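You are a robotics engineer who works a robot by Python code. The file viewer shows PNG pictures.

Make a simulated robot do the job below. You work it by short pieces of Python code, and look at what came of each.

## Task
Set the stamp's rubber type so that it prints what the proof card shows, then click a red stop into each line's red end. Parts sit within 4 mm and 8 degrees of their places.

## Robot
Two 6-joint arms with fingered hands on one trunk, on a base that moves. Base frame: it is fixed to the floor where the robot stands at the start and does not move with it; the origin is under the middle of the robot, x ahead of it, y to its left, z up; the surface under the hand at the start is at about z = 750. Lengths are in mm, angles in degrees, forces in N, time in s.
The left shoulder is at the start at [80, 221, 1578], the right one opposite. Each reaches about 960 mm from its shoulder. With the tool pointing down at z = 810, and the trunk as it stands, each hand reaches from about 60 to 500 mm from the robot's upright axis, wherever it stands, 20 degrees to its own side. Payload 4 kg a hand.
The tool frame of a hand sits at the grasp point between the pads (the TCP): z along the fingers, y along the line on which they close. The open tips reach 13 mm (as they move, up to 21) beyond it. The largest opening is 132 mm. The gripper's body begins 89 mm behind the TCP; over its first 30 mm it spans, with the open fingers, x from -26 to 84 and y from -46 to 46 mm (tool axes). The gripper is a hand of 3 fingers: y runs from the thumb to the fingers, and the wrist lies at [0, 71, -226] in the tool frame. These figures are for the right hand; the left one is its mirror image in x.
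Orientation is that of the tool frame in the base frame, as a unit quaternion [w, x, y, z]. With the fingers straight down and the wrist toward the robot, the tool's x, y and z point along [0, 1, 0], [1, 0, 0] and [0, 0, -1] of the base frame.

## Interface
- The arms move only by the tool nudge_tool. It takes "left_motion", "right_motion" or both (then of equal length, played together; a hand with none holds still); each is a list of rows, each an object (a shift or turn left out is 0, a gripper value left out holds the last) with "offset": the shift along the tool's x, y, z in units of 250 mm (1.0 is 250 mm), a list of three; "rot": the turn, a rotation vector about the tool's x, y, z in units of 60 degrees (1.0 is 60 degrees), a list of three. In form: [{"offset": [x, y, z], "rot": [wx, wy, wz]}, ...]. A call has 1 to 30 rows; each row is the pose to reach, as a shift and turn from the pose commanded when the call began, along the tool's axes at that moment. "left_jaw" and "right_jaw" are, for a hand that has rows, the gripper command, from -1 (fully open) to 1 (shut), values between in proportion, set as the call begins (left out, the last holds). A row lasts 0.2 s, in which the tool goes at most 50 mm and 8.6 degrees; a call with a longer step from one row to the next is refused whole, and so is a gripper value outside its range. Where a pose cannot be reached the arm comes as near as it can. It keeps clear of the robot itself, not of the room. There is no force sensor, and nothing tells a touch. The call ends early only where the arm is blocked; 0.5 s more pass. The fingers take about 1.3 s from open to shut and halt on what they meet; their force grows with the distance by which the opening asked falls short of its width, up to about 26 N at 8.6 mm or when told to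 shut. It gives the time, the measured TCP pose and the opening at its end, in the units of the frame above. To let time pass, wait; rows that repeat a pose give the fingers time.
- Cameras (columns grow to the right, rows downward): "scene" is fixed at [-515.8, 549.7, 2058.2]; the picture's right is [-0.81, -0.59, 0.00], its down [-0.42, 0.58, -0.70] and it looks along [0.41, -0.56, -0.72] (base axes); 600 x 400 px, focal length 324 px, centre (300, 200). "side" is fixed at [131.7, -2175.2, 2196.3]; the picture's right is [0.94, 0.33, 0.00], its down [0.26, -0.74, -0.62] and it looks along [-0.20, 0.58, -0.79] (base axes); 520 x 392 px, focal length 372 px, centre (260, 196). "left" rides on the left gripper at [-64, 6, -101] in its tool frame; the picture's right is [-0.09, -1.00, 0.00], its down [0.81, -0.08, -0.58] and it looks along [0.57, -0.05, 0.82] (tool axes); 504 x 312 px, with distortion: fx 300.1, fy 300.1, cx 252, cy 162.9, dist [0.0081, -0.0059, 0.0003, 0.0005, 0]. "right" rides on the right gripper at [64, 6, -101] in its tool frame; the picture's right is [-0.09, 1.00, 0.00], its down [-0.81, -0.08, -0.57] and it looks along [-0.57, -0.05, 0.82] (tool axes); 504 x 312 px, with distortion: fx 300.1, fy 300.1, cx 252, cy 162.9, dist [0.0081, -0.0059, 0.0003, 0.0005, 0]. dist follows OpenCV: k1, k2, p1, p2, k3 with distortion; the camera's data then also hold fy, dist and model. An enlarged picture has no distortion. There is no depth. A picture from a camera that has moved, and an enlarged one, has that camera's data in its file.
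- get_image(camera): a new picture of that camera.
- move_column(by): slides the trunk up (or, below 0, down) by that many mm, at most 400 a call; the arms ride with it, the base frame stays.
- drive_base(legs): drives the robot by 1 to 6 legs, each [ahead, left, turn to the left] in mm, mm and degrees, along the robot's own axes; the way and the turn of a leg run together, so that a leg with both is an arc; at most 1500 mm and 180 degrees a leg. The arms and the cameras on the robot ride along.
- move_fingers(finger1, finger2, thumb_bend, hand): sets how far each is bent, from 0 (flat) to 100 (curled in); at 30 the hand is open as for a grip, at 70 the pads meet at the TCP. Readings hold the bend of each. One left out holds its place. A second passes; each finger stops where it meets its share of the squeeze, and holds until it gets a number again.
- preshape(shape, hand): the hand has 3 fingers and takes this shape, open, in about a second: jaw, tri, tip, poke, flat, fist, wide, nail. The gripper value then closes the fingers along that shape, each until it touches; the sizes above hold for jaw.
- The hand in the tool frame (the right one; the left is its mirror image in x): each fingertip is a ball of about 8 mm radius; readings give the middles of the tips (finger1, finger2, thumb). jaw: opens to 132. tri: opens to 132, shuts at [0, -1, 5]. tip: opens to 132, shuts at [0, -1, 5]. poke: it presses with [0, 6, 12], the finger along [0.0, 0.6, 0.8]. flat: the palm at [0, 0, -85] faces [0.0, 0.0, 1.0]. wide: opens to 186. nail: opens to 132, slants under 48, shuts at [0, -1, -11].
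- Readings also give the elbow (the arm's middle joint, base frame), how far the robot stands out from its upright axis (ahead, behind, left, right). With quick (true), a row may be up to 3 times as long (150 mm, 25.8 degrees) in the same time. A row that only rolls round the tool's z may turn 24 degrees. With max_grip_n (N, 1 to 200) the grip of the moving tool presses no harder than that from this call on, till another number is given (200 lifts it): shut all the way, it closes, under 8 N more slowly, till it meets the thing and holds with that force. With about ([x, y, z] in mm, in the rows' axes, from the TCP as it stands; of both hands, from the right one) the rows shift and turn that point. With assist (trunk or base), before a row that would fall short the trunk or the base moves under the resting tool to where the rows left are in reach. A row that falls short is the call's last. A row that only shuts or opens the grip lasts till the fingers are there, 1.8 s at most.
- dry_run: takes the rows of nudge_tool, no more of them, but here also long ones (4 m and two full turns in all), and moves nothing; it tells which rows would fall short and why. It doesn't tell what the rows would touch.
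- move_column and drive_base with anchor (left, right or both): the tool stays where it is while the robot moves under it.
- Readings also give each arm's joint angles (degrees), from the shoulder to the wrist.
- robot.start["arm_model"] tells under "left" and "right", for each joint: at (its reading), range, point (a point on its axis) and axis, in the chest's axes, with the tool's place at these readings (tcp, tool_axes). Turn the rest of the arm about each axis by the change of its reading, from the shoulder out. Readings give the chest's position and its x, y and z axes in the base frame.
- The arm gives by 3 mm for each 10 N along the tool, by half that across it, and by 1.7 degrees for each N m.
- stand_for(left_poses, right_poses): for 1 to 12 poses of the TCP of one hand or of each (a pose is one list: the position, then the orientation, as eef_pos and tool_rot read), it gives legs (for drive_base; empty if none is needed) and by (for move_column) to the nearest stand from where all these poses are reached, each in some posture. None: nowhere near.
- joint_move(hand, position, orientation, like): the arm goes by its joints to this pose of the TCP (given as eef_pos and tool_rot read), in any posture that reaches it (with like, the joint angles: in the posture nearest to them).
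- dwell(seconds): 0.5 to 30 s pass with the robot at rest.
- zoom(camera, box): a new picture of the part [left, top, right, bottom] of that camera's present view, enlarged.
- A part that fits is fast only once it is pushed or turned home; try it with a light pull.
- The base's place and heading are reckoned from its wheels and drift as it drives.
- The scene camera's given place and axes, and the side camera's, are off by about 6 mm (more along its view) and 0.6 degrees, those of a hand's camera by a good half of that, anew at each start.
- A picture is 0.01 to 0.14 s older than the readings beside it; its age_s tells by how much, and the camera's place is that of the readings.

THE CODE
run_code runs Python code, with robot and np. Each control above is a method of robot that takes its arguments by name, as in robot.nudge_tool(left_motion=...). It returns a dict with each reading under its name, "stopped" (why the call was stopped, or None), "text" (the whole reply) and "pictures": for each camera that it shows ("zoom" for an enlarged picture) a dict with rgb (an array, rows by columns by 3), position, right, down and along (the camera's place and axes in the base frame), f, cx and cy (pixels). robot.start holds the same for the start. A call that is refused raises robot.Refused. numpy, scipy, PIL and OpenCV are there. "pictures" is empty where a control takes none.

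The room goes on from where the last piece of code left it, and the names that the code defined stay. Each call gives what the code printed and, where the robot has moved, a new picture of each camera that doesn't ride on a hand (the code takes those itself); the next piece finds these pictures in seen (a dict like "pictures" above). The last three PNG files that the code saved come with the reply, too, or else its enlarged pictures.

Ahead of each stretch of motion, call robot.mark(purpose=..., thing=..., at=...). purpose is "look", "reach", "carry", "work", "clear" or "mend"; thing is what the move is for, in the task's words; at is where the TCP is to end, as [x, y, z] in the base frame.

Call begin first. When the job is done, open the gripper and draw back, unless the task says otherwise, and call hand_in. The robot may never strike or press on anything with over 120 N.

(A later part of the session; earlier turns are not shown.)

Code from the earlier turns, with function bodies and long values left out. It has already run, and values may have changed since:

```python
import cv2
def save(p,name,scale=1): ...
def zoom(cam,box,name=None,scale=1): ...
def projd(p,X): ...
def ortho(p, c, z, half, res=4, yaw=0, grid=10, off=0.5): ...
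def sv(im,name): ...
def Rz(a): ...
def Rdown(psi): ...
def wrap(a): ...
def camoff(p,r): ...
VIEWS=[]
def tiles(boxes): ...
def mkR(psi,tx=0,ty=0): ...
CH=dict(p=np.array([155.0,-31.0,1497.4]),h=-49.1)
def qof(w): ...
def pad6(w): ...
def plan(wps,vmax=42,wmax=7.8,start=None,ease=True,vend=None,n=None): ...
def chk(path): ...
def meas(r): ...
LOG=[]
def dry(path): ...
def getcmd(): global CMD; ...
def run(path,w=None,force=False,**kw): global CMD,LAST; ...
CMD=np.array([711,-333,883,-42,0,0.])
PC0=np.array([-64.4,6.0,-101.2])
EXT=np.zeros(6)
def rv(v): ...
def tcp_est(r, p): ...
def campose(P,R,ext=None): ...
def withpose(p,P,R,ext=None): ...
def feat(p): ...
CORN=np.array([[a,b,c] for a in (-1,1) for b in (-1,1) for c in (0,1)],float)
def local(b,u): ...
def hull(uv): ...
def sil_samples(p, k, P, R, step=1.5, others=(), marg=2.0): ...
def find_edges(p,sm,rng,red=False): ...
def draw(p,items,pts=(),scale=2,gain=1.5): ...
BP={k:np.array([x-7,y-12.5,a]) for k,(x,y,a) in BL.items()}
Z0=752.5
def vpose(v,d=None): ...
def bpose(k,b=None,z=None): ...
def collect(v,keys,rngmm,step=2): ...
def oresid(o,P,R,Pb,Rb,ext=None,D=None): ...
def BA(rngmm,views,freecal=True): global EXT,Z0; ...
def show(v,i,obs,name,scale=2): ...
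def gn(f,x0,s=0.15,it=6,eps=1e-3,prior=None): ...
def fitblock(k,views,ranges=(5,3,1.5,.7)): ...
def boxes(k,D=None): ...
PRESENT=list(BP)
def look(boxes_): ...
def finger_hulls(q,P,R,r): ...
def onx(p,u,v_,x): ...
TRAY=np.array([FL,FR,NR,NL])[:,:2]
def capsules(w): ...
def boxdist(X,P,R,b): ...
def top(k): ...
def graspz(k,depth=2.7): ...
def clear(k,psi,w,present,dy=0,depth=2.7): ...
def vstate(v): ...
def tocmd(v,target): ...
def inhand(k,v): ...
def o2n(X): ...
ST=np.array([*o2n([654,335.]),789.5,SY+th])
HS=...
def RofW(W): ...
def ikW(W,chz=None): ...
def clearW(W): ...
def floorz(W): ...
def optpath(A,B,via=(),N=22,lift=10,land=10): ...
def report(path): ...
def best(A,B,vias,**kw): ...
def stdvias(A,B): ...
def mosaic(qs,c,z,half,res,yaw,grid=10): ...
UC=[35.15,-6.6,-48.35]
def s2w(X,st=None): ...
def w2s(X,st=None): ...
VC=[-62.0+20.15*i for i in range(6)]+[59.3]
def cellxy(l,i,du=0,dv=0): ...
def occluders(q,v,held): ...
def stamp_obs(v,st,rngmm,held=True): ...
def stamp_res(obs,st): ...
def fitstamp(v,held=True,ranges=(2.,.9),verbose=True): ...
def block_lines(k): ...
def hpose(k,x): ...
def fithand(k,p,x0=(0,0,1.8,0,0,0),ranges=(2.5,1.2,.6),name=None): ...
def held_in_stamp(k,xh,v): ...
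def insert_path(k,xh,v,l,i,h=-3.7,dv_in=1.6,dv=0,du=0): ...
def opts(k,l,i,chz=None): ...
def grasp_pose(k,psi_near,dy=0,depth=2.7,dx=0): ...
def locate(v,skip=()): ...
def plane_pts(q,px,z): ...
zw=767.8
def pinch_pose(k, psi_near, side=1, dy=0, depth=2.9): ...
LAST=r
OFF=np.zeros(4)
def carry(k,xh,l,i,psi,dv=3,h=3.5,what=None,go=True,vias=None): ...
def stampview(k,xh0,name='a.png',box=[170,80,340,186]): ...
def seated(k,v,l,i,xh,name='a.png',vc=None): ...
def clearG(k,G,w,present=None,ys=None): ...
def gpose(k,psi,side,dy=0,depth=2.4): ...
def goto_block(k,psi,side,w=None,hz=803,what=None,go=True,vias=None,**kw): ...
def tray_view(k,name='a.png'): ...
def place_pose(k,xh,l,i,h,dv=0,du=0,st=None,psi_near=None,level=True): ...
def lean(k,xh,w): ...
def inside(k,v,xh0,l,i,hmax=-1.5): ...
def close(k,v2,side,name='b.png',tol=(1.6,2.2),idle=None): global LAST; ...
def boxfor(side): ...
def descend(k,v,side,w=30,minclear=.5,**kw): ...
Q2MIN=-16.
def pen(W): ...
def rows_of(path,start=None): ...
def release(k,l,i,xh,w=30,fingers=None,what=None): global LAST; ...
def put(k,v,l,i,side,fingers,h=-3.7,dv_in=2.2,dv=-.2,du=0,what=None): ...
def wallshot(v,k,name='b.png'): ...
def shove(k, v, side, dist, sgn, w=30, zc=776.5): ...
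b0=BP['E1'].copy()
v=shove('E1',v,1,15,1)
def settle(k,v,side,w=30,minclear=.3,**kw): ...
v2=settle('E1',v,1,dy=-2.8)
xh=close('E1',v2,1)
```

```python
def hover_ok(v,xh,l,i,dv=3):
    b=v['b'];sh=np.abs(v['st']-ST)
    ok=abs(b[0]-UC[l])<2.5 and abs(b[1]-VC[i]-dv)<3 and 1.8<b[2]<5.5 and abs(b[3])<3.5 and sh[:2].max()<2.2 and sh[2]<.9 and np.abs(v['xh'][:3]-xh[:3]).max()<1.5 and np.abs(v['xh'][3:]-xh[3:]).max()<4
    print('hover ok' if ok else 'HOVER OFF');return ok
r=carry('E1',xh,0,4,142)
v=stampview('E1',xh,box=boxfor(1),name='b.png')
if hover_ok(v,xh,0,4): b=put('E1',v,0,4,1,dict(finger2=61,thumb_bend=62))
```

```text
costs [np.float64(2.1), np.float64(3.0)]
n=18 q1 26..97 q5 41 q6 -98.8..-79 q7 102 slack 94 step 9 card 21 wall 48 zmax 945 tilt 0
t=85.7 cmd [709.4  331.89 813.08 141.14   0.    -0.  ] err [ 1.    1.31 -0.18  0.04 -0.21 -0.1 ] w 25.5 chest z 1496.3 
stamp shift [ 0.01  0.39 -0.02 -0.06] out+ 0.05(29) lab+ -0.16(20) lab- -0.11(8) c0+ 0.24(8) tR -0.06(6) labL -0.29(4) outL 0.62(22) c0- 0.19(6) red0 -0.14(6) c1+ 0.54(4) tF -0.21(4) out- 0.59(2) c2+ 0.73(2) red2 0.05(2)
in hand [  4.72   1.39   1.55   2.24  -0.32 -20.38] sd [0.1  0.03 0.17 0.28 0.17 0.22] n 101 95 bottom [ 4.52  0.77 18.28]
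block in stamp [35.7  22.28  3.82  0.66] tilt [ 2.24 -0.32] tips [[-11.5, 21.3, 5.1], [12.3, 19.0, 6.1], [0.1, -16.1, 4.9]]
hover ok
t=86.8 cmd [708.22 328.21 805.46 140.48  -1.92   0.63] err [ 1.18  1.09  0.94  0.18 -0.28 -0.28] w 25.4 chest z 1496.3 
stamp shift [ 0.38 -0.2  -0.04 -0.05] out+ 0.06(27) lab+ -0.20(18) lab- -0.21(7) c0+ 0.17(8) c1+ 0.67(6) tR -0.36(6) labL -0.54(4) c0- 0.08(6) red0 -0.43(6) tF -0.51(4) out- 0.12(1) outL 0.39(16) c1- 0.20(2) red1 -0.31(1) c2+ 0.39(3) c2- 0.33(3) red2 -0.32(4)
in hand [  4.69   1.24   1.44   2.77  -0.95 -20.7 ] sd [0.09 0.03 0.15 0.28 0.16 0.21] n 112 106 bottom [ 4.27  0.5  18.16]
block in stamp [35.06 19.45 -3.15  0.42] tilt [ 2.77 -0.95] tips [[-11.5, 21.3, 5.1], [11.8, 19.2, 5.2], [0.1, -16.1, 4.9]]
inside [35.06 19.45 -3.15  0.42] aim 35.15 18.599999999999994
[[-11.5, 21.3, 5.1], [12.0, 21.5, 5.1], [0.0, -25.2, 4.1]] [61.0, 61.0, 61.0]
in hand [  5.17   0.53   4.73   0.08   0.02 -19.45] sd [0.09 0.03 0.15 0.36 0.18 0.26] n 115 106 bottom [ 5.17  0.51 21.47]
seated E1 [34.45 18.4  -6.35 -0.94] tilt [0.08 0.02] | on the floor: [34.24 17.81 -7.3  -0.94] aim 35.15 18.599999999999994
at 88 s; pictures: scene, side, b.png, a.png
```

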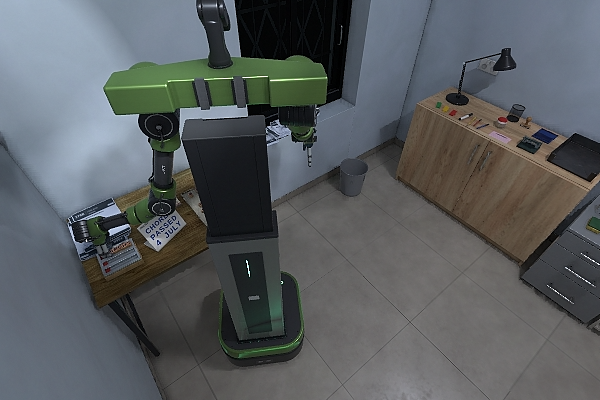

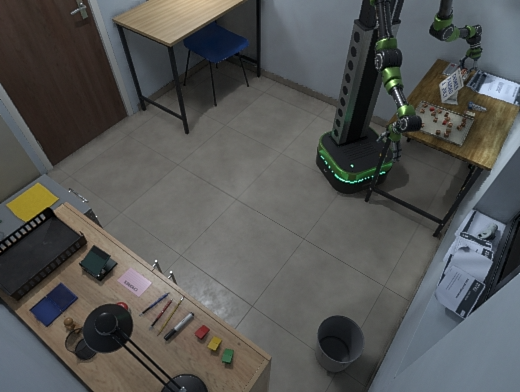

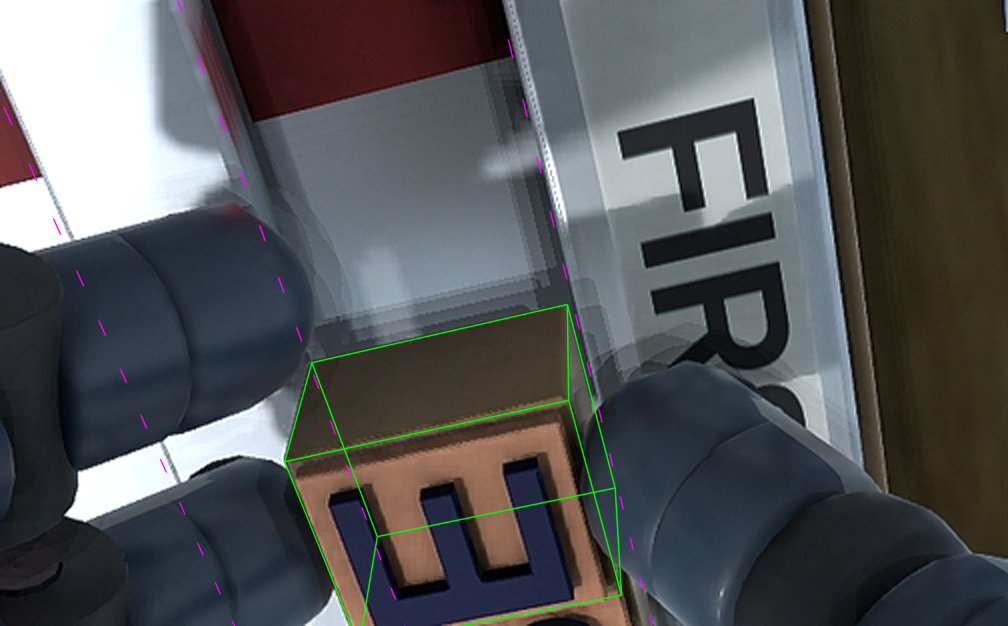

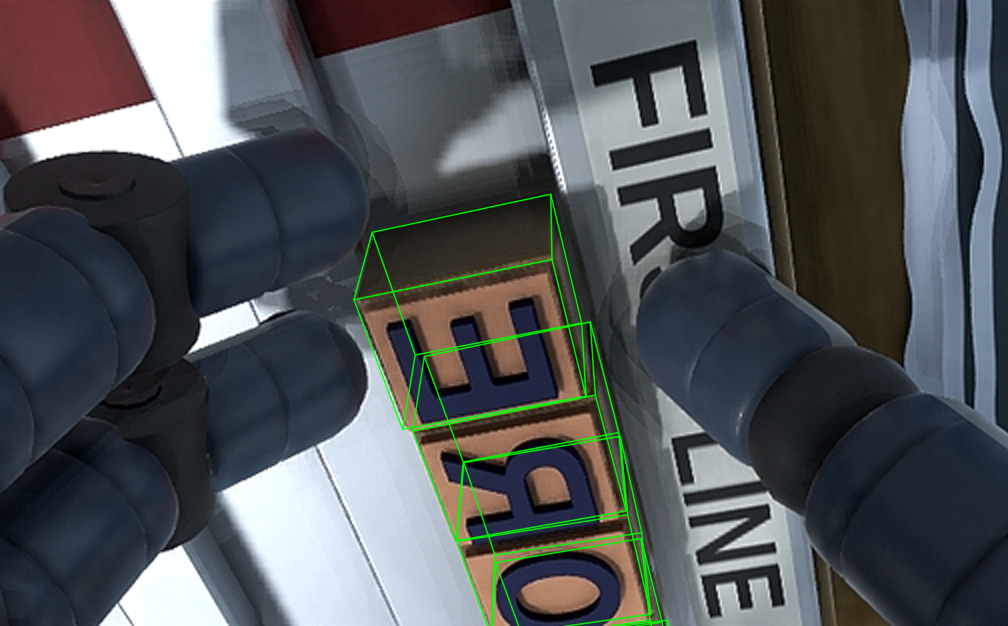

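```python
def crops(k,n=2):
    c=[]
    for vv in VIEWS:
        if k not in vv.get('present',BP): continue
        P,R=vpose(vv)
        for p in vv['z']:
            q=withpose(p,P,R);X=np.r_[BP[k][:2],Z0+20];d=X-q['position']
            if d@q['along']<20: continue
            uv=projd(q,local((10,8,20,20),CORN)@Rz(BP[k][2]).T+[*BP[k][:2],Z0])
            if uv.min()<0 or uv[:,0].max()>504 or uv[:,1].max()>312: continue
            if any(cv2.pointPolygonTest(h,(float(x[0]),float(x[1])),True)>0 for h in occluders(q,vv,False)[:9] for x in uv): continue
            c.append((cv2.contourArea(hull(uv)),q))
    c.sort(key=lambda x:-x[0]);print(k,[round(x[0]) for x in c[:4]])
    return [np.clip(ortho(q,BP[k][:2],Z0+20,(14,12),12,BP[k][2],0)*1.5,0,255).astype(np.uint8) for _,q in c[:n]]
ims=[crops(k) for k in('S1','S2','S3')]
sv(np.vstack([np.hstack([x[0] for x in ims]),np.hstack([x[0][::-1,::-1] for x in ims])]),'a.png');print([BP[k][2] for k in('S1','S2','S3')])
for x in ims:
  for im in x:
    m=(im[...,2].astype(int)-im[...,0])>0;m[:25]=0;m[-25:]=0;m[:,:35]=0;m[:,-35:]=0;ys,xs=np.nonzero(m);y0,y1=np.percentile(ys,[.3,99.7]);h=y1-y0
    f=lambda a,b:np.ptp(np.percentile(xs[(ys>y0+a*h)&(ys<y0+b*h)],[.5,99.5]))/12
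    print('height %.1f upper width %.2f lower width %.2f'%(h/12,f(.12,.33),f(.67,.88)))
```

```text
S1 [4028, 2882]
S2 [2529, 2430, 1603]
S3 [1994, 1389, 1142]
[np.float64(-2.986941335892751), np.float64(75.75696544657511), np.float64(6.503455115318365)]
height 17.3 upper width 12.75 lower width 13.75
height 17.2 upper width 12.67 lower width 13.74
height 16.5 upper width 14.50 lower width 13.17
height 16.5 upper width 15.83 lower width 13.83
height 16.6 upper width 15.21 lower width 13.58
height 18.5 upper width 14.25 lower width 12.75
at 88 s; pictures: a.png
```

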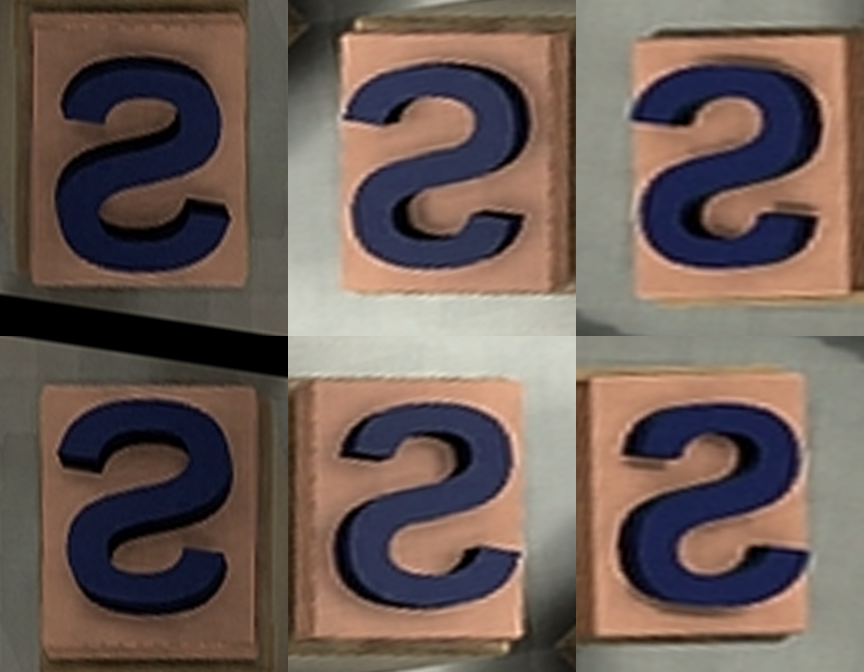

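```python
BP['S2'][2]-=180;BP['S3'][2]-=180
def fetch(k,psi,side,w=30,idle=None,what=None,vias=None,minclear=.5,**kw):
    G=gpose(k,psi,side,**kw);c=clearG(k,G,w);print(G,c);assert min(x[0] for x in c)>minclear
    goto_block(k,psi,side,what=what,vias=vias,**kw)
    v=tray_view(k);globals()['v']=v;assert v['ok']
    v2=descend(k,v,side,w=w,minclear=minclear-.5,**kw);globals()['v2']=v2
    return close(k,v2,side,idle=idle)
xh=fetch('S3',-12,1)
```

```text
[ 464.54 -159.67  776.91  -12.2     0.      0.  ] [(19.7, 'F', 7.3), (13.1, 'F', 3.7), (3.8, 'wall', 4.4)]
costs [np.float64(5.4), np.float64(6.6)]
n=23 q1 -6..96 q5 40 q6 -111.1..-83 q7 90 slack 104 step 9 card 21 wall 52 zmax 940 tilt 2
t=93.5 cmd [ 464.54 -159.67  803.    -12.2     0.      0.  ] err [1.16 0.17 2.3  0.27 0.11 0.23] w 31.1 chest z 1498.5 
located [-0.04  0.06  0.06 -0.37 -2.04  1.1 ] sd [0.07 0.07 0.1 ] n 151 140 ['4', 'P', 'S2', 'S3', 'r2']
S3 edges 92 moved [-0.05 -0.05  1.22] at [ 465.39 -153.67 -172.28]
clearance [(19.1, 'F', 7.3), (13.3, 'F', 3.7), (3.9, 'wall', 4.4)]
t=94.8 cmd [ 464.09 -157.94  773.48  -11.27    0.      0.  ] err [-0.99 -2.36 -0.08 -0.34  0.19  0.31] w 29.5 chest z 1498.5 
in hand [  6.67   0.55   0.8   -0.42  -1.36 -18.94] sd [0.09 0.03 0.14 0.29 0.17 0.25] n 115 97 bottom [ 6.3   0.74 17.54]
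before closing [  7.45   0.5    1.92  -0.42  -1.36 -18.94] want [ 6.1 -0.4  2.4]
[[-11.5, 21.3, 5.1], [12.5, 19.2, 6.4], [0.0, -17.3, 4.6]] [61.0, 63.0, 66.0]
in hand [  6.55   0.44   0.79   1.32  -1.87 -20.32] sd [0.09 0.04 0.15 0.32 0.17 0.25] n 102 89 bottom [ 5.95  0.16 17.51]
at 96 s; pictures: scene, side, a.png, b.png
```

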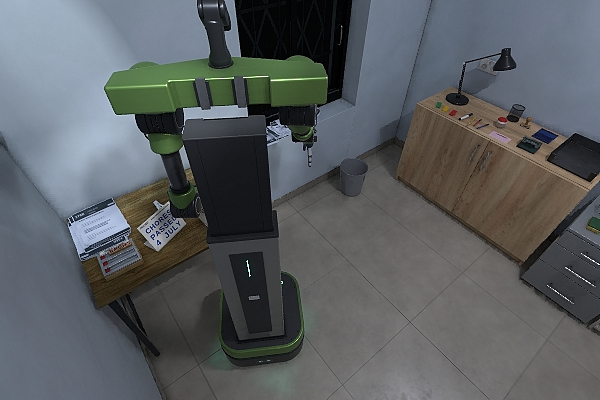

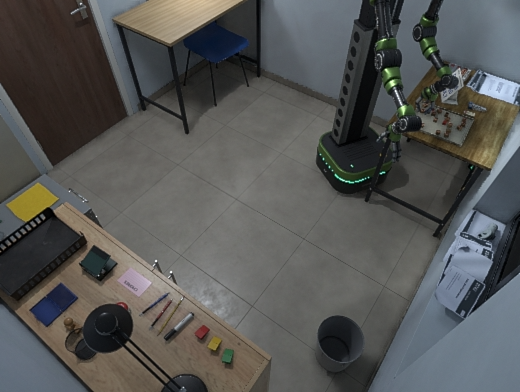

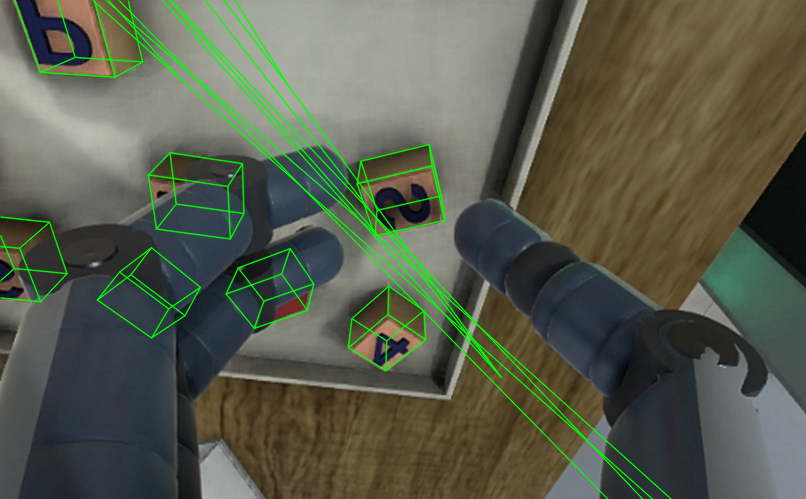

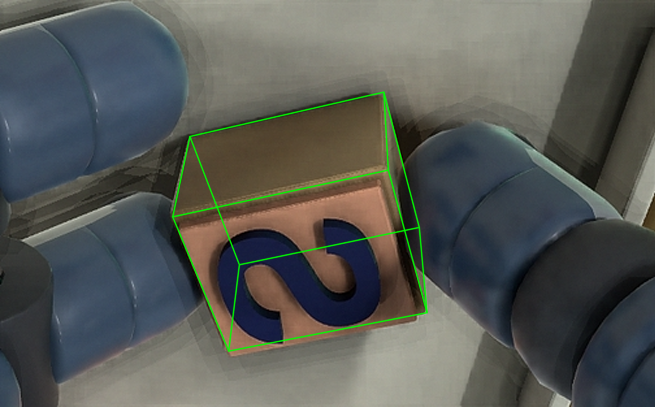

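```python
xh=np.array([6.55,.44,.8,1.32,-1.87,-20.32])
_draw=draw
def draw(p,items,pts=(),scale=2,gain=1.5):
    return _draw(p,[it for it in items if (it[1]-p['position'])@p['along']>45],pts,scale,gain)
def hdepth(k,xh,side,marg=.5):
    # how deep the block can go before a fingertip meets the rim
    Ph,Rh=hpose(k,xh);tips=np.array(LAST['left_fingertips']);tips[:,2]=.5*tips[:,2]+.5*np.array([5.2,5.6,4.6])
    return -(((tips-Ph)@Rh[:,2]).min()-8.3-marg)
r=carry('S3',xh,0,5,142)
v=stampview('S3',xh,box=boxfor(1),name='b.png');h=hdepth('S3',v['xh'],1);print(h)
if hover_ok(v,xh,0,5): b=put('S3',v,0,5,1,dict(finger2=61,thumb_bend=62),h=max(min(h,-2.4),-4),dv=-.6)
```

```text
costs [np.float64(5.5), np.float64(7.9)]
n=24 q1 -6..98 q5 40 q6 -111.0..-82 q7 88 slack 74 step 9 card 24 wall 20 zmax 938 tilt 3
t=101.5 cmd [716.53 352.56 811.43 140.6   -0.87   1.86] err [ 0.57  1.04  1.77  0.21 -0.01  0.26] w 26.9 chest z 1497.4 
stamp shift [ 0.68  0.69  0.02 -0.01] out+ 0.08(23) lab+ -0.17(13) lab- -0.35(2) c0+ 0.07(3) c1+ 0.61(2) outL -0.01(43) out- -0.15(1)
in hand [  5.77  -0.29   0.61   0.26  -0.79 -20.01] sd [0.11 0.03 0.18 0.3  0.17 0.25] n 99 90 bottom [ 5.53 -0.33 17.35]
block in stamp [34.97 42.12  5.26 -0.16] tilt [ 0.26 -0.79] tips [[-11.5, 21.3, 5.1], [11.9, 18.0, 5.8], [0.1, -17.5, 6.2]]
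-3.1647091248266648
hover ok
t=102.9 cmd [714.8  348.42 803.21 140.76   0.    -0.  ] err [ 1.6   1.88  2.49 -0.09  0.05 -0.1 ] w 26.2 chest z 1497.5 
stamp shift [ 1.12 -0.21  0.03 -0.05] out+ 0.05(22) lab+ -0.15(7) lab- 0.15(2) c0+ -0.13(2) tF -0.86(3) outL -0.01(41)
in hand [  5.42   0.26  -0.28   2.03  -1.13 -20.6 ] sd [0.1  0.03 0.15 0.3  0.17 0.22] n 107 102 bottom [ 4.99 -0.26 16.45]
block in stamp [35.87 39.44 -2.65  0.43] tilt [ 2.03 -1.13] tips [[-11.5, 21.3, 5.1], [11.9, 18.0, 5.8], [0.2, -16.9, 4.6]]
inside [35.87 39.44 -2.65  0.43] aim 35.15 38.75
[[-11.5, 21.3, 5.1], [11.9, 22.5, 6.4], [-0.2, -26.9, 4.9]] [61.0, 61.0, 60.0]
in hand [  4.44  -0.12   4.1   -0.71   1.58 -20.19] sd [0.11 0.03 0.17 0.34 0.34 0.27] n 99 91 bottom [ 4.92  0.   20.83]
seated S3 [35.55 39.18 -6.59  0.  ] tilt [-0.71  1.58] | on the floor: [35.42 38.74 -7.3   0.  ] aim 35.15 38.75
at 104 s; pictures: scene, side, b.png, a.png
```

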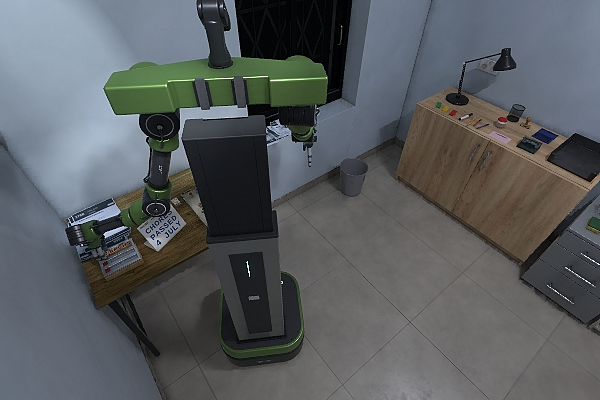

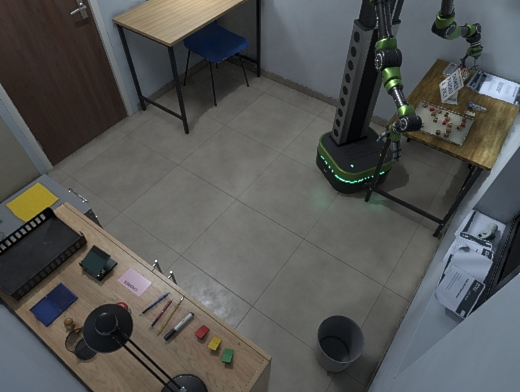

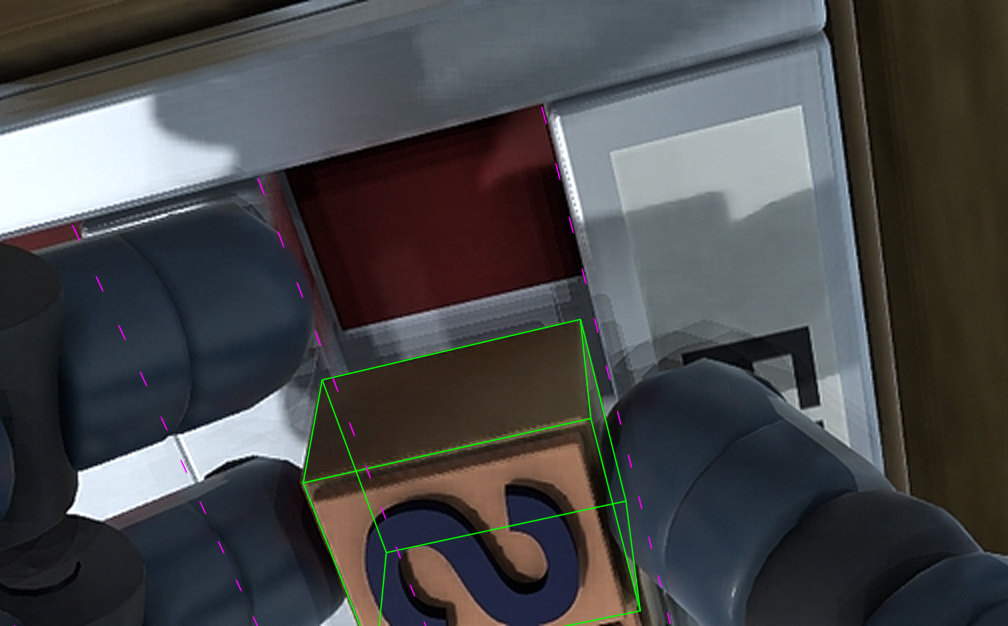

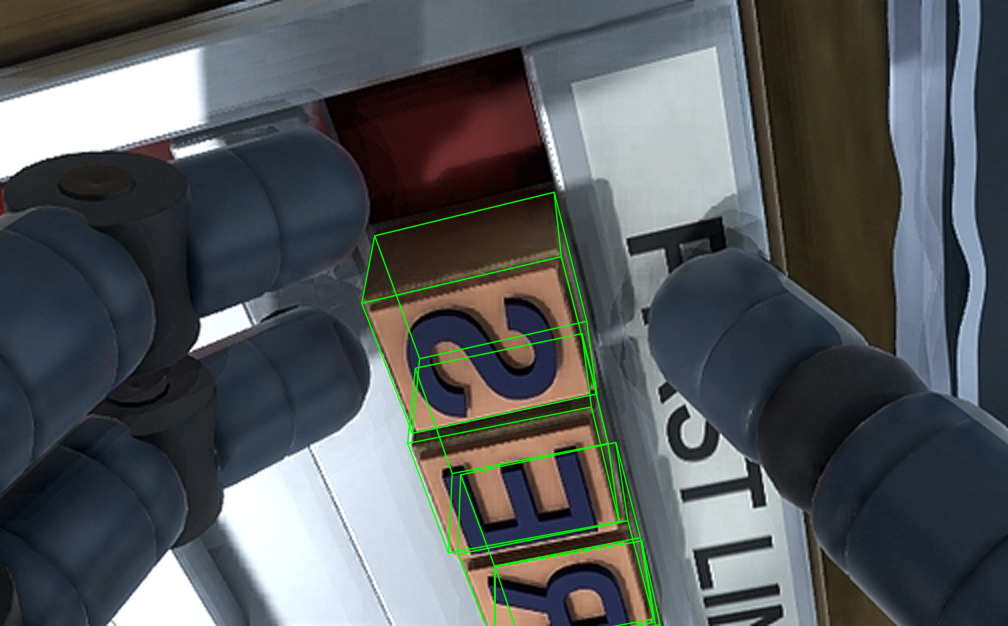

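```python
for c,m,r_ in LOG[-19:]: print(r_['clock'],r_['left_bend'],r_['left_grip_width'],[t[1:] for t in r_['left_fingertips']],(m-c)[:3])
print(LAST['text'][:700]);getcmd()
Zq=zoom('scene',[70,205,160,290],'a.png',1.6)
```

```text
42.4 [59.0, 61.0, 63.0] 26.5 [[26.8, 4.5], [21.4, 5.7], [-22.8, 5.1]] [-0.78 -1.85 -0.67]
46.8 [61.0, 61.0, 61.0] 30.0 [[22.6, 5.5], [23.0, 4.7], [-24.3, 3.8]] [-0.58  1.17 -0.5 ]
48.2 [61.0, 61.0, 61.0] 30.0 [[22.6, 5.5], [23.0, 4.7], [-24.3, 3.8]] [-1.59 -0.65 -0.24]
54.4 [61.0, 63.0, 66.0] 26.3 [[22.6, 5.5], [19.1, 7.6], [-17.0, 4.6]] [-0.64  2.11 -1.1 ]
55.9 [61.0, 63.0, 66.0] 26.2 [[22.6, 5.5], [19.1, 7.6], [-17.0, 4.6]] [-0.56  2.05 -0.27]
56.6 [59.0, 61.0, 64.0] 23.7 [[26.3, 5.0], [21.6, 6.9], [-21.6, 5.3]] [-0.76  1.75 -0.37]
61.7 [61.0, 60.0, 61.0] 30.0 [[22.8, 4.9], [24.2, 5.9], [-23.7, 4.4]] [-0.78 -0.59 -0.5 ]
63.0 [61.0, 60.0, 61.0] 30.0 [[22.8, 4.9], [24.2, 5.9], [-23.7, 4.4]] [-1.59  0.2   0.83]
70.4 [63.0, 57.0, 67.0] 22.7 [[19.2, 6.2], [28.9, 5.1], [-15.9, 5.2]] [-0.71  0.45  0.25]
71.7 [63.0, 57.0, 67.0] 22.7 [[19.2, 6.2], [28.9, 5.1], [-15.9, 5.2]] [-1.03 -0.02 -0.28]
76.5 [61.0, 57.0, 62.0] 30.7 [[21.3, 5.1], [28.9, 5.1], [-22.4, 4.2]] [-1.64  0.6   0.4 ]
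79.0 [61.0, 61.0, 61.0] 29.9 [[21.3, 5.1], [22.9, 4.9], [-24.1, 3.7]] [ 0.59  1.13 -0.13]
80.5 [61.0, 61.0, 61.0] 29.9 [[21.3, 5.1], [22.9, 4.9], [-24.1, 3.7]] [-0.85  0.54 -0.25]
85.7 [61.0, 63.0, 67.0] 25.5 [[21.3, 5.1], [19.0, 6.1], [-16.1, 4.9]] [ 1.    1.31 -0.18]
86.8 [61.0, 63.0, 67.0] 25.4 [[21.3, 5.1], [19.2, 5.2], [-16.1, 4.9]] [1.18 1.09 0.94]
93.5 [61.0, 61.0, 62.0] 31.1 [[21.3, 5.1], [23.2, 5.2], [-22.1, 4.5]] [1.16 0.17 2.3 ]
94.8 [61.0, 61.0, 61.0] 29.5 [[21.3, 5.1], [23.2, 5.2], [-23.7, 3.8]] [-0.99 -2.36 -0.08]
101.5 [61.0, 63.0, 67.0] 26.9 [[21.3, 5.1], [18.0, 5.8], [-17.5, 6.2]] [0.57 1.04 1.77]
102.9 [61.0, 63.0, 67.0] 26.2 [[21.3, 5.1], [18.0, 5.8], [-16.9, 4.6]] [1.6  1.88 2.49]
clock: 104.2
left_eef_pos: [715.4, 349.6, 804.3]
left_tool_rot: [0.001, -0.428, 0.904, 0.001]
left_grip_width: 35.8
left_shape: fingers
left_bend: [61.0, 61.0, 60.0]
left_fingertips: [[-11.5, 21.3, 5.1], [11.9, 22.5, 6.4], [-0.2, -26.9, 4.9]]
left_joint angles: [98.6, 12.2, 0.0, 65.8, 40.7, -80.1, 83.1]
left_elbow: [446.4, 150.9, 1139.5]
right_eef_pos: [276.5, -694.6, 885.7]
right_tool_rot: [-0.001, 0.937, 0.349, 0.0]
right_grip_width: 131.6
right_shape: jaw
right_bend: [30.0, 30.0, 30.0]
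right_fingertips: [[12.4, 73.6, 5.0], [-12.5, 74.0, 4.7], [0.2, -75.2, 3.7]]
right_joint angles: [12.0, 39.0, 0.0, 37.2, -8.5, -115.4, -12.9]
right_elbow: [166.5, -464.0, 1228.6]
trunk travel left (down, up
cmd [714.27 348.85 803.23 140.79   0.01   0.  ] was [714.8  348.42 803.21 140.76   0.    -0.  ]
at 104 s; pictures: scene, side, a.png
```

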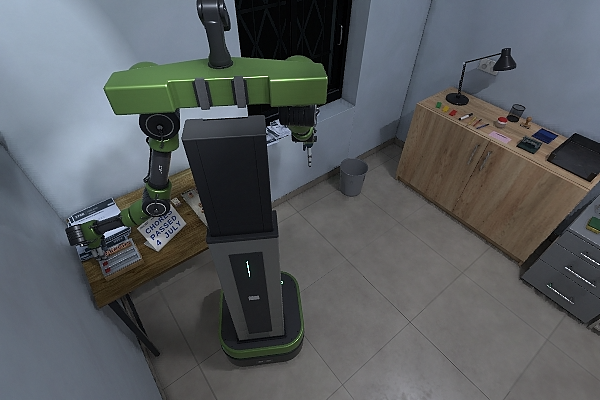

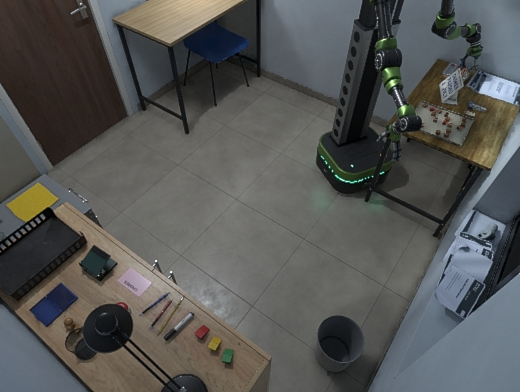

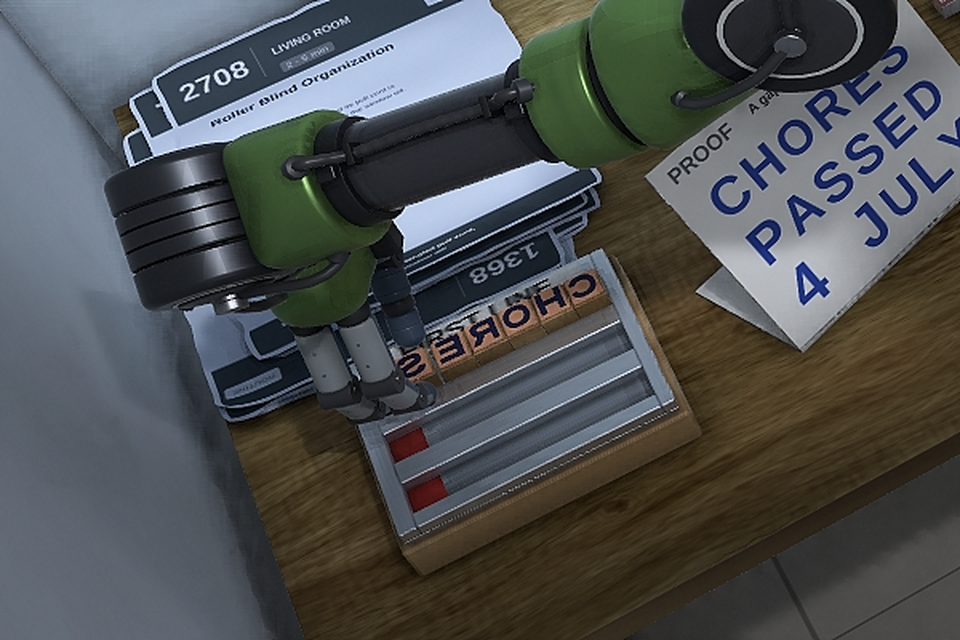

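```python
def popts(k,l,i,psis=None,chz=None,present=None):
    for f in (0,180):
        for side in (1,0,-1):
            G=gpose(k,BP[k][2]+f-18.7*side,side);G[3]=wrap(G[3]);q=ikW(np.array([G,G+[0,0,28,0,0,0]]),chz);c=min(clearG(k,G,30,present))
            xh=np.array([6.1*side,0,2.4,0,0,-18.7*side]);Pp=place_pose(k,xh,l,i,-3.5,psi_near=ST[3]+f);W=np.array([Pp,Pp+[0,0,27,0,0,0]]);q2=ikW(W,chz);dc,dw=clearW(W)
            print(k,'%2d pick %4.0f'%(side,G[3]),'q6 %.0f/%.0f q7 %.0f slack %.0f'%(q[0,4],q[1,4],q[0,5],q[0,6]),c[:2],'| place %4.0f q1 %.0f q6 %.0f/%.0f card %.0f wall %.0f'%(Pp[3],q2[0,0],q2[0,4],q2[1,4],dc.min(),dw.min()))
pres=list(PRESENT)
for i,k in enumerate(['P','A','S2','S1','E2','D']): popts(k,1,i,present=pres);pres.remove(k)
```

```text
P  1 pick   61 q6 -69/-73 q7 93 slack 142 (10.6, 'F') | place  -38 q1 75 q6 -99/-103 card 6 wall 193
P  0 pick   80 q6 -56/-59 q7 110 slack 155 (2.8, 'F') | place  -19 q1 78 q6 -108/-112 card 4 wall 164
P -1 pick   98 q6 -43/-47 q7 135 slack 164 (4.7, 'F') | place   -0 q1 81 q6 -114/-118 card 0 wall 136
P  1 pick -119 q6 -102/-106 q7 -50 slack 111 (10.9, 'F') | place  142 q1 99 q6 -82/-85 card 28 wall 129
P  0 pick -100 q6 -108/-113 q7 -36 slack 99 (8.4, 'F') | place  161 q1 98 q6 -69/-73 card 30 wall 150
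P -1 pick  -82 q6 -113/-118 q7 -22 slack 91 (6.3, 'F') | place  180 q1 95 q6 -56/-59 card 25 wall 160
A  1 pick -113 q6 -108/-113 q7 -33 slack 75 (4.5, 'wall') | place  -38 q1 78 q6 -98/-102 card 21 wall 172
A  0 pick  -94 q6 -112/-117 q7 -18 slack 67 (3.8, 'wall') | place  -19 q1 80 q6 -106/-110 card 10 wall 144
A -1 pick  -76 q6 -113/-119 q7 -2 slack 64 (5.4, 'wall') | place   -0 q1 83 q6 -113/-117 card 14 wall 115
A  1 pick   67 q6 -53/-57 q7 115 slack 135 (4.5, 'wall') | place  142 q1 100 q6 -82/-86 card 45 wall 109
A  0 pick   86 q6 -41/-46 q7 141 slack 145 (5.1, 'wall') | place  161 q1 99 q6 -70/-74 card 43 wall 130
A -1 pick  104 q6 -36/-41 q7 179 slack 148 (5.4, 'wall') | place  180 q1 96 q6 -57/-61 card 39 wall 140
S2  1 pick -123 q6 -92/-96 q7 -66 slack 131 (1.0, 'J') | place  -38 q1 80 q6 -96/-100 card 30 wall 152
S2  0 pick -104 q6 -101/-105 q7 -52 slack 117 (-8.2, 'J') | place  -19 q1 81 q6 -105/-109 card 23 wall 124
S2 -1 pick  -86 q6 -108/-112 q7 -39 slack 105 (-4.0, 'J') | place   -0 q1 84 q6 -111/-116 card 28 wall 95
S2  1 pick   57 q6 -83/-87 q7 77 slack 135 (1.0, 'J') | place  142 q1 101 q6 -83/-87 card 62 wall 89
S2  0 pick   76 q6 -71/-74 q7 91 slack 150 (-1.3, 'J') | place  161 q1 100 q6 -71/-74 card 57 wall 110
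S2 -1 pick   94 q6 -57/-60 q7 108 slack 162 (-3.7, 'J') | place  180 q1 98 q6 -58/-62 card 52 wall 120
S1  1 pick  -22 q6 -95/-104 q7 28 slack 5 (-1.3, 'L') | place  -38 q1 81 q6 -95/-99 card 44 wall 132
S1  0 pick   -3 q6 -93/-100 q7 43 slack 19 (-1.4, 'L') | place  -19 q1 83 q6 -103/-108 card 39 wall 104
S1 -1 pick   16 q6 -88/-94 q7 59 slack 36 (-1.3, 'L') | place   -0 q1 86 q6 -110/-115 card 42 wall 75
S1  1 pick  158 q6 -49/-53 q7 -120 slack 87 (-2.3, 'L') | place  142 q1 102 q6 -83/-87 card 80 wall 69
S1  0 pick  177 q6 -61/-65 q7 -99 slack 72 (-1.5, 'L') | place  161 q1 101 q6 -71/-75 card 76 wall 89
S1 -1 pick -164 q6 -72/-76 q7 -83 slack 54 (-2.3, 'L') | place  180 q1 99 q6 -59/-62 card 70 wall 100
E2  1 pick -137 q6 -104/-109 q7 -45 slack 89 (-4.1, 'wall') | place  -38 q1 83 q6 -93/-97 card 63 wall 112
E2  0 pick -118 q6 -109/-114 q7 -30 slack 77 (-4.1, 'wall') | place  -19 q1 85 q6 -102/-106 card 57 wall 84
E2 -1 pick -100 q6 -112/-118 q7 -15 slack 71 (-4.1, 'wall') | place   -0 q1 87 q6 -108/-113 card 60 wall 55
E2  1 pick   43 q6 -63/-67 q7 100 slack 131 (-4.0, 'wall') | place  142 q1 103 q6 -83/-87 card 98 wall 49
E2  0 pick   62 q6 -50/-54 q7 120 slack 144 (-4.0, 'wall') | place  161 q1 102 q6 -72/-75 card 94 wall 69
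E2 -1 pick   80 q6 -39/-44 q7 149 slack 151 (-3.8, 'wall') | place  180 q1 100 q6 -59/-63 card 88 wall 80
D  1 pick  -80 q6 -112/-116 q7 -30 slack 131 (-1.9, 'F') | place  -38 q1 85 q6 -92/-96 card 81 wall 92
D  0 pick  -61 q6 -115/-120 q7 -15 slack 125 (11.8, 'wall') | place  -19 q1 86 q6 -100/-105 card 76 wall 64
D -1 pick  -42 q6 -116/-121 q7 -1 slack 123 (13.3, 'wall') | place   -0 q1 89 q6 -106/-111 card 78 wall 35
D  1 pick  100 q6 -52/-56 q7 112 slack 181 (0.9, 'wall') | place  142 q1 104 q6 -83/-87 card 116 wall 29
D  0 pick  119 q6 -38/-42 q7 140 slack 188 (4.7, 'wall') | place  161 q1 103 q6 -72/-76 card 112 wall 49
D -1 pick  138 q6 -33/-37 q7 -175 slack 189 (-5.7, 'r2') | place  180 q1 101 q6 -60/-63 card 106 wall 59
at 104 s; pictures: none, as the robot has not moved
```

```python
xh=fetch('P',61,1)
```

```text
[ 549.91 -215.97  776.91   61.      0.      0.  ] [(10.7, 'r1', 7.3), (10.6, 'F', 3.7), (36.2, 'r1', 4.4)]
costs [np.float64(2.9), np.float64(3.4)]
n=19 q1 4..98 q5 40 q6 -100.3..-73 q7 105 slack 89 step 9 card 21 wall 30 zmax 940 tilt 3
t=108.6 cmd [ 549.91 -215.97  803.     61.      0.      0.  ] err [ 0.59 -0.23  0.2   0.18 -0.14 -0.08] w 31.1 chest z 1497.5 
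located [ 0.05  0.07  0.05  0.3  -0.52  0.28] sd [0.04 0.05 0.07] n 215 197 ['4', 'F', 'J', 'L', 'P', 'S2', 'r1', 'r3']
P edges 95 moved [-0.07  0.03  0.24] at [ 544.31 -213.33   79.94]
clearance [(10.8, 'r1', 7.3), (10.4, 'F', 3.7), (36.2, 'r1', 4.4)]
t=109.9 cmd [ 549.24 -215.58  775.98   61.03    0.      0.  ] err [ 1.96 -0.52 -0.18  0.15 -0.14 -0.08] w 28.6 chest z 1497.5 
in hand [  5.73  -0.11   1.41   0.7   -0.82 -18.76] sd [0.09 0.03 0.14 0.3  0.17 0.25] n 115 96 bottom [ 5.46 -0.27 18.15]
before closing [  6.2   -0.14   2.1    0.7   -0.82 -18.76] want [ 6.1 -0.4  2.4]
[[-11.5, 21.3, 5.1], [11.6, 18.2, 5.5], [0.2, -17.9, 6.3]] [61.0, 64.0, 66.0]
in hand [  5.64  -0.41   1.24   1.8   -1.09 -20.12] sd [0.09 0.03 0.15 0.29 0.17 0.23] n 112 97 bottom [ 5.24 -0.87 17.97]
at 111 s; pictures: scene, side, a.png, b.png
```

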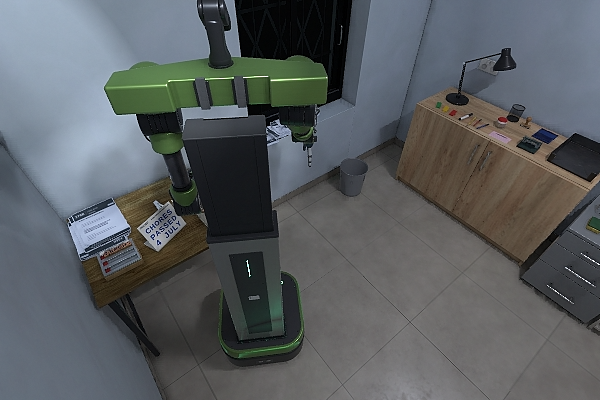

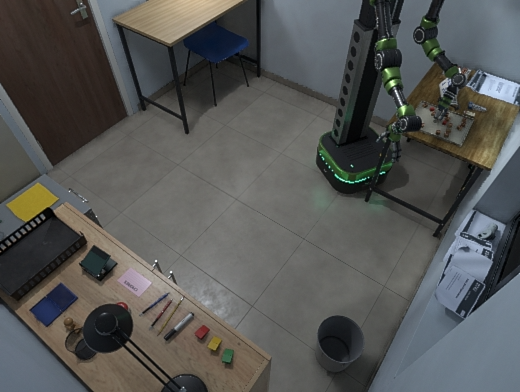

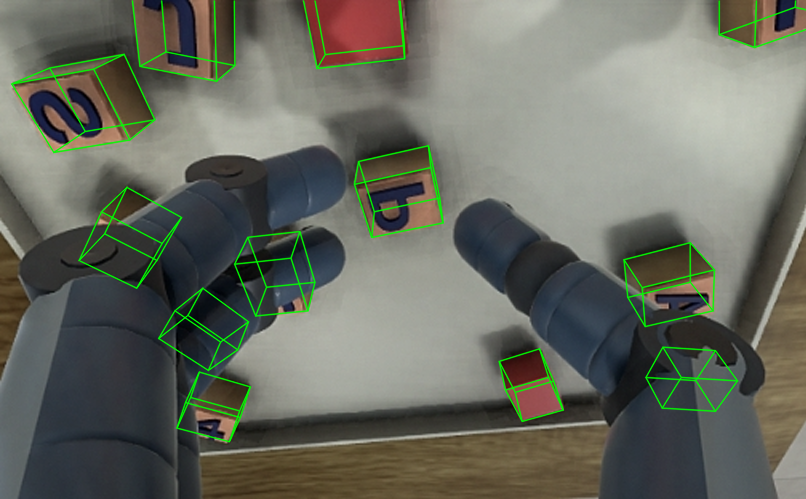

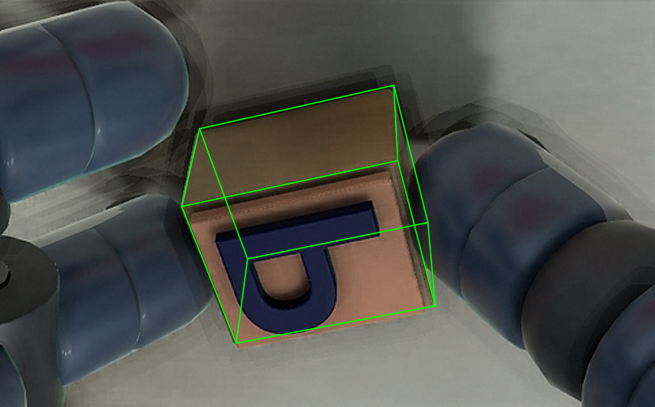

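```python
xh=np.array([5.75,-.41,1.4,1.8,-1.09,-20.12])
p_=carry('P',xh,1,0,-38,go=False);print(np.c_[p_,ikW(p_)[:,[0,1,4]],clearW(p_)[0]].round()[::2])
assert clearW(p_[:-3])[0].min()>14 and np.hypot(p_[:,4],p_[:,5]).max()<25
r=carry('P',xh,1,0,-38)
v=stampview('P',xh,box=boxfor(1),name='b.png');print(hdepth('P',v['xh'],1),hover_ok(v,xh,1,0));save(v['full'],'a.png',1.5)
```

```text
costs [np.float64(9.0), np.float64(13.2)]
n=28 q1 4..85 q5 41 q6 -111.4..-72 q7 95 slack 144 step 16 card 8 wall 175 zmax 849 tilt 29
[[ 549. -216.  795.   61.    0.    0.    4.  -10.  -72.  138.]
 [ 552. -207.  816.   48.   -1.   -2.    5.  -11.  -81.  139.]
 [ 555. -196.  817.   34.   -3.   -4.    6.  -11.  -89.  135.]
 [ 558. -183.  816.   19.   -5.   -7.    8.  -11.  -96.  129.]
 [ 560. -167.  814.    4.   -7.  -10.   11.  -13. -101.  121.]
 [ 561. -148.  811.  -11.  -10.  -14.   15.  -14. -105.  107.]
 [ 561. -121.  809.  -25.  -12.  -18.   22.  -15. -108.   73.]
 [ 558.  -79.  806.  -40.  -15.  -22.   32.  -16. -111.   45.]
 [ 547.   -4.  807.  -52.  -16.  -25.   47.  -17. -111.   22.]
 [ 543.   78.  817.  -55.  -14.  -24.   62.  -16. -110.   25.]
 [ 542.  159.  833.  -53.  -11.  -19.   76.  -15. -105.   27.]
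 [ 557.  238.  848.  -48.   -8.  -11.   85.  -12. -101.   22.]
 [ 620.  275.  841.  -41.   -3.   -1.   80.   -5. -100.   24.]
 [ 636.  262.  818.  -39.   -1.    1.   76.   -4.  -99.    8.]]
Traceback (most recent call last):
  File "code71", line 4, in <module>
    assert clearW(p_[:-3])[0].min()>14 and np.hypot(p_[:,4],p_[:,5]).max()<25
           ^^^^^^^^^^^^^^^^^^^^^^^^^^^^^^^^^^^^^^^^^^^^^^^^^^^^^^^^^^^^^^^^^^
AssertionError
at 111 s; pictures: none, as the robot has not moved
```

```python
HS[0]=[0,0,9,19]
def lowW(W):
    X=np.einsum('nij,kj->nki',RofW(W),HS[:10,:3])+W[:,None,:3]
    return (X[...,2]-HS[:10,3]-(784+23*np.clip((X[...,1]-120)/80,0,1))).min(1)
def pen(W):
    q=ikW(W);dc,dw=clearW(W);h=lambda x:np.maximum(x,0)
    return np.stack([h(np.abs(q[:,0])-104.5),h(-q[:,4]-111),h(q[:,4]+14),h(np.abs(q[:,5])-166)/2,h(np.abs(q[:,3])-158)/2,h(10-q[:,6])/2,h(q[:,2]-138),h(24-dc)/2,h(25-dw)/2,h(-lowW(W))/2,h(Q2MIN-h(20-q[:,0])*.5-q[:,1]),h(np.hypot(W[:,4],W[:,5])-15)/5],1)
z0=CH['p'][2];c0=CMD.copy()
for up in (35,):
    CH['p'][2]=z0+up;CMD=c0+[0,0,up-28,0,0,0]
    p_=carry('P',xh,1,0,-38,go=False);print(np.c_[p_,ikW(p_)[:,[0,1,4]],clearW(p_)[0],lowW(p_)].round()[::2])
    popts('S1',1,3)
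CH['p'][2]=z0;CMD=c0
```

```text
costs [np.float64(6.7), np.float64(10.3)]
n=25 q1 4..84 q5 42 q6 -111.6..-68 q7 92 slack 116 step 15 card 8 wall 177 zmax 847 tilt 16
[[ 549. -216.  802.   61.    0.    0.    4.   -9.  -68.  143.  -10.]
 [ 552. -201.  823.   48.   -1.   -1.    6.  -10.  -79.  136.   11.]
 [ 554. -182.  823.   33.   -2.   -3.    8.  -10.  -88.  122.   11.]
 [ 556. -160.  821.   18.   -4.   -6.   11.  -11.  -96.  108.    9.]
 [ 556. -133.  818.    2.   -5.   -8.   15.  -13. -102.   90.    6.]
 [ 554.  -97.  814.  -13.   -6.  -11.   22.  -14. -107.   64.    3.]
 [ 549.  -42.  812.  -28.   -6.  -14.   33.  -16. -111.   31.   -0.]
 [ 539.   40.  813.  -38.   -4.  -16.   49.  -17. -111.   24.    1.]
 [ 537.  123.  824.  -42.   -2.  -15.   64.  -16. -108.   25.   12.]
 [ 541.  205.  839.  -43.   -2.  -11.   78.  -14. -101.   24.    4.]
 [ 583.  273.  847.  -41.   -2.   -4.   84.   -7.  -96.   27.   12.]
 [ 636.  262.  831.  -39.   -1.    1.   76.   -3.  -95.   10.   -4.]
 [ 636.  262.  812.  -39.   -1.    1.   76.   -2.  -93.    8.  -23.]]
S1  1 pick  -22 q6 -86/-89 q7 25 slack -19 (-1.3, 'L') | place  -38 q1 81 q6 -90/-94 card 44 wall 132
S1  0 pick   -3 q6 -80/-91 q7 36 slack -6 (-1.4, 'L') | place  -19 q1 83 q6 -97/-102 card 39 wall 104
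S1 -1 pick   16 q6 -80/-87 q7 52 slack 10 (-1.3, 'L') | place   -0 q1 86 q6 -103/-108 card 42 wall 75
S1  1 pick  158 q6 -43/-48 q7 -114 slack 59 (-2.3, 'L') | place  142 q1 102 q6 -78/-82 card 80 wall 69
S1  0 pick  177 q6 -55/-60 q7 -93 slack 45 (-1.5, 'L') | place  161 q1 101 q6 -67/-70 card 76 wall 89
S1 -1 pick -164 q6 -66/-71 q7 -76 slack 27 (-2.3, 'L') | place  180 q1 99 q6 -54/-57 card 70 wall 100
at 111 s; pictures: none, as the robot has not moved
```

```python
def carry(k,xh,l,i,psi,dv=3,h=3.5,what=None,go=True,vias=None,lift=30,level=True):
    Hh=pad6(place_pose(k,xh,l,i,h,dv=dv,psi_near=psi,level=level));Hh[:4]+=OFF
    A=CMD+[0,0,lift,0,0,0];B=Hh+[0,0,22,0,0,0]
    X=best(A,B,vias or stdvias(A,B));p_=np.r_[plan([A,*X,B,Hh+[0,0,6,0,0,0]]),Hh[None]];print(report(p_),'low %.0f'%lowW(p_[2:-3]).min())
    if not go: return p_
    assert clearW(p_[:-3])[0].min()>12 and lowW(p_[2:-3]).min()>-3
    robot.mark(purpose='carry',thing=what or 'letter %s to line %d'%(k[0],l+1),at=[float(x) for x in Hh[:3]-[0,0,7]])
    if k in PRESENT: PRESENT.remove(k)
    return run(p_)
def column(by):
    global LAST
    r=robot.move_column(by=by);LAST=r;CH['p'][2]+=by;CMD[2]+=by;print(r['chest position'],r['stopped']);getcmd()
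robot.mark(purpose='carry',thing='letter P to line 2',at=[636,262,805])
column(35)
r=carry('P',xh,1,0,-38,lift=3)
v=stampview('P',xh,box=boxfor(1),name='b.png');print(hdepth('P',v['xh'],1),hover_ok(v,xh,1,0));save(v['full'],'a.png',1.5)
```

```text
[154.7, -29.7, 1532.9] None
cmd [ 549.99 -215.57  810.6    61.03   -0.02    0.01] was [ 549.24 -215.58  810.98   61.03    0.      0.  ]
costs [np.float64(6.6), np.float64(10.3)]
n=25 q1 5..82 q5 41 q6 -111.5..-72 q7 91 slack 116 step 15 card 8 wall 180 zmax 854 tilt 16 low -0
t=117.7 cmd [636.37 261.52 812.13 -39.2   -1.42   1.24] err [ 1.23  0.78 -1.63 -0.14 -0.15 -0.08] w 26.7 chest z 1532.9 
stamp shift [-1.79 -0.25 -0.04 -0.01] outR -0.03(28) c1+ -0.39(3) c1- -0.30(3) c2+ -0.11(12) out- 0.07(10) c2- -0.13(7)
in hand [  6.05   0.06   1.48  -0.48  -0.27 -19.89] sd [0.1  0.03 0.15 0.27 0.17 0.24] n 113 104 bottom [ 6.    0.21 18.22]
block in stamp [ -2.55 -57.58   2.13  -0.35] tilt [-0.48 -0.27] tips [[-11.5, 21.3, 5.1], [11.6, 18.2, 5.5], [-0.1, -17.1, 4.7]]
HOVER OFF
-3.6449091204352246 False
at 118 s; pictures: scene, side, b.png, a.png
```

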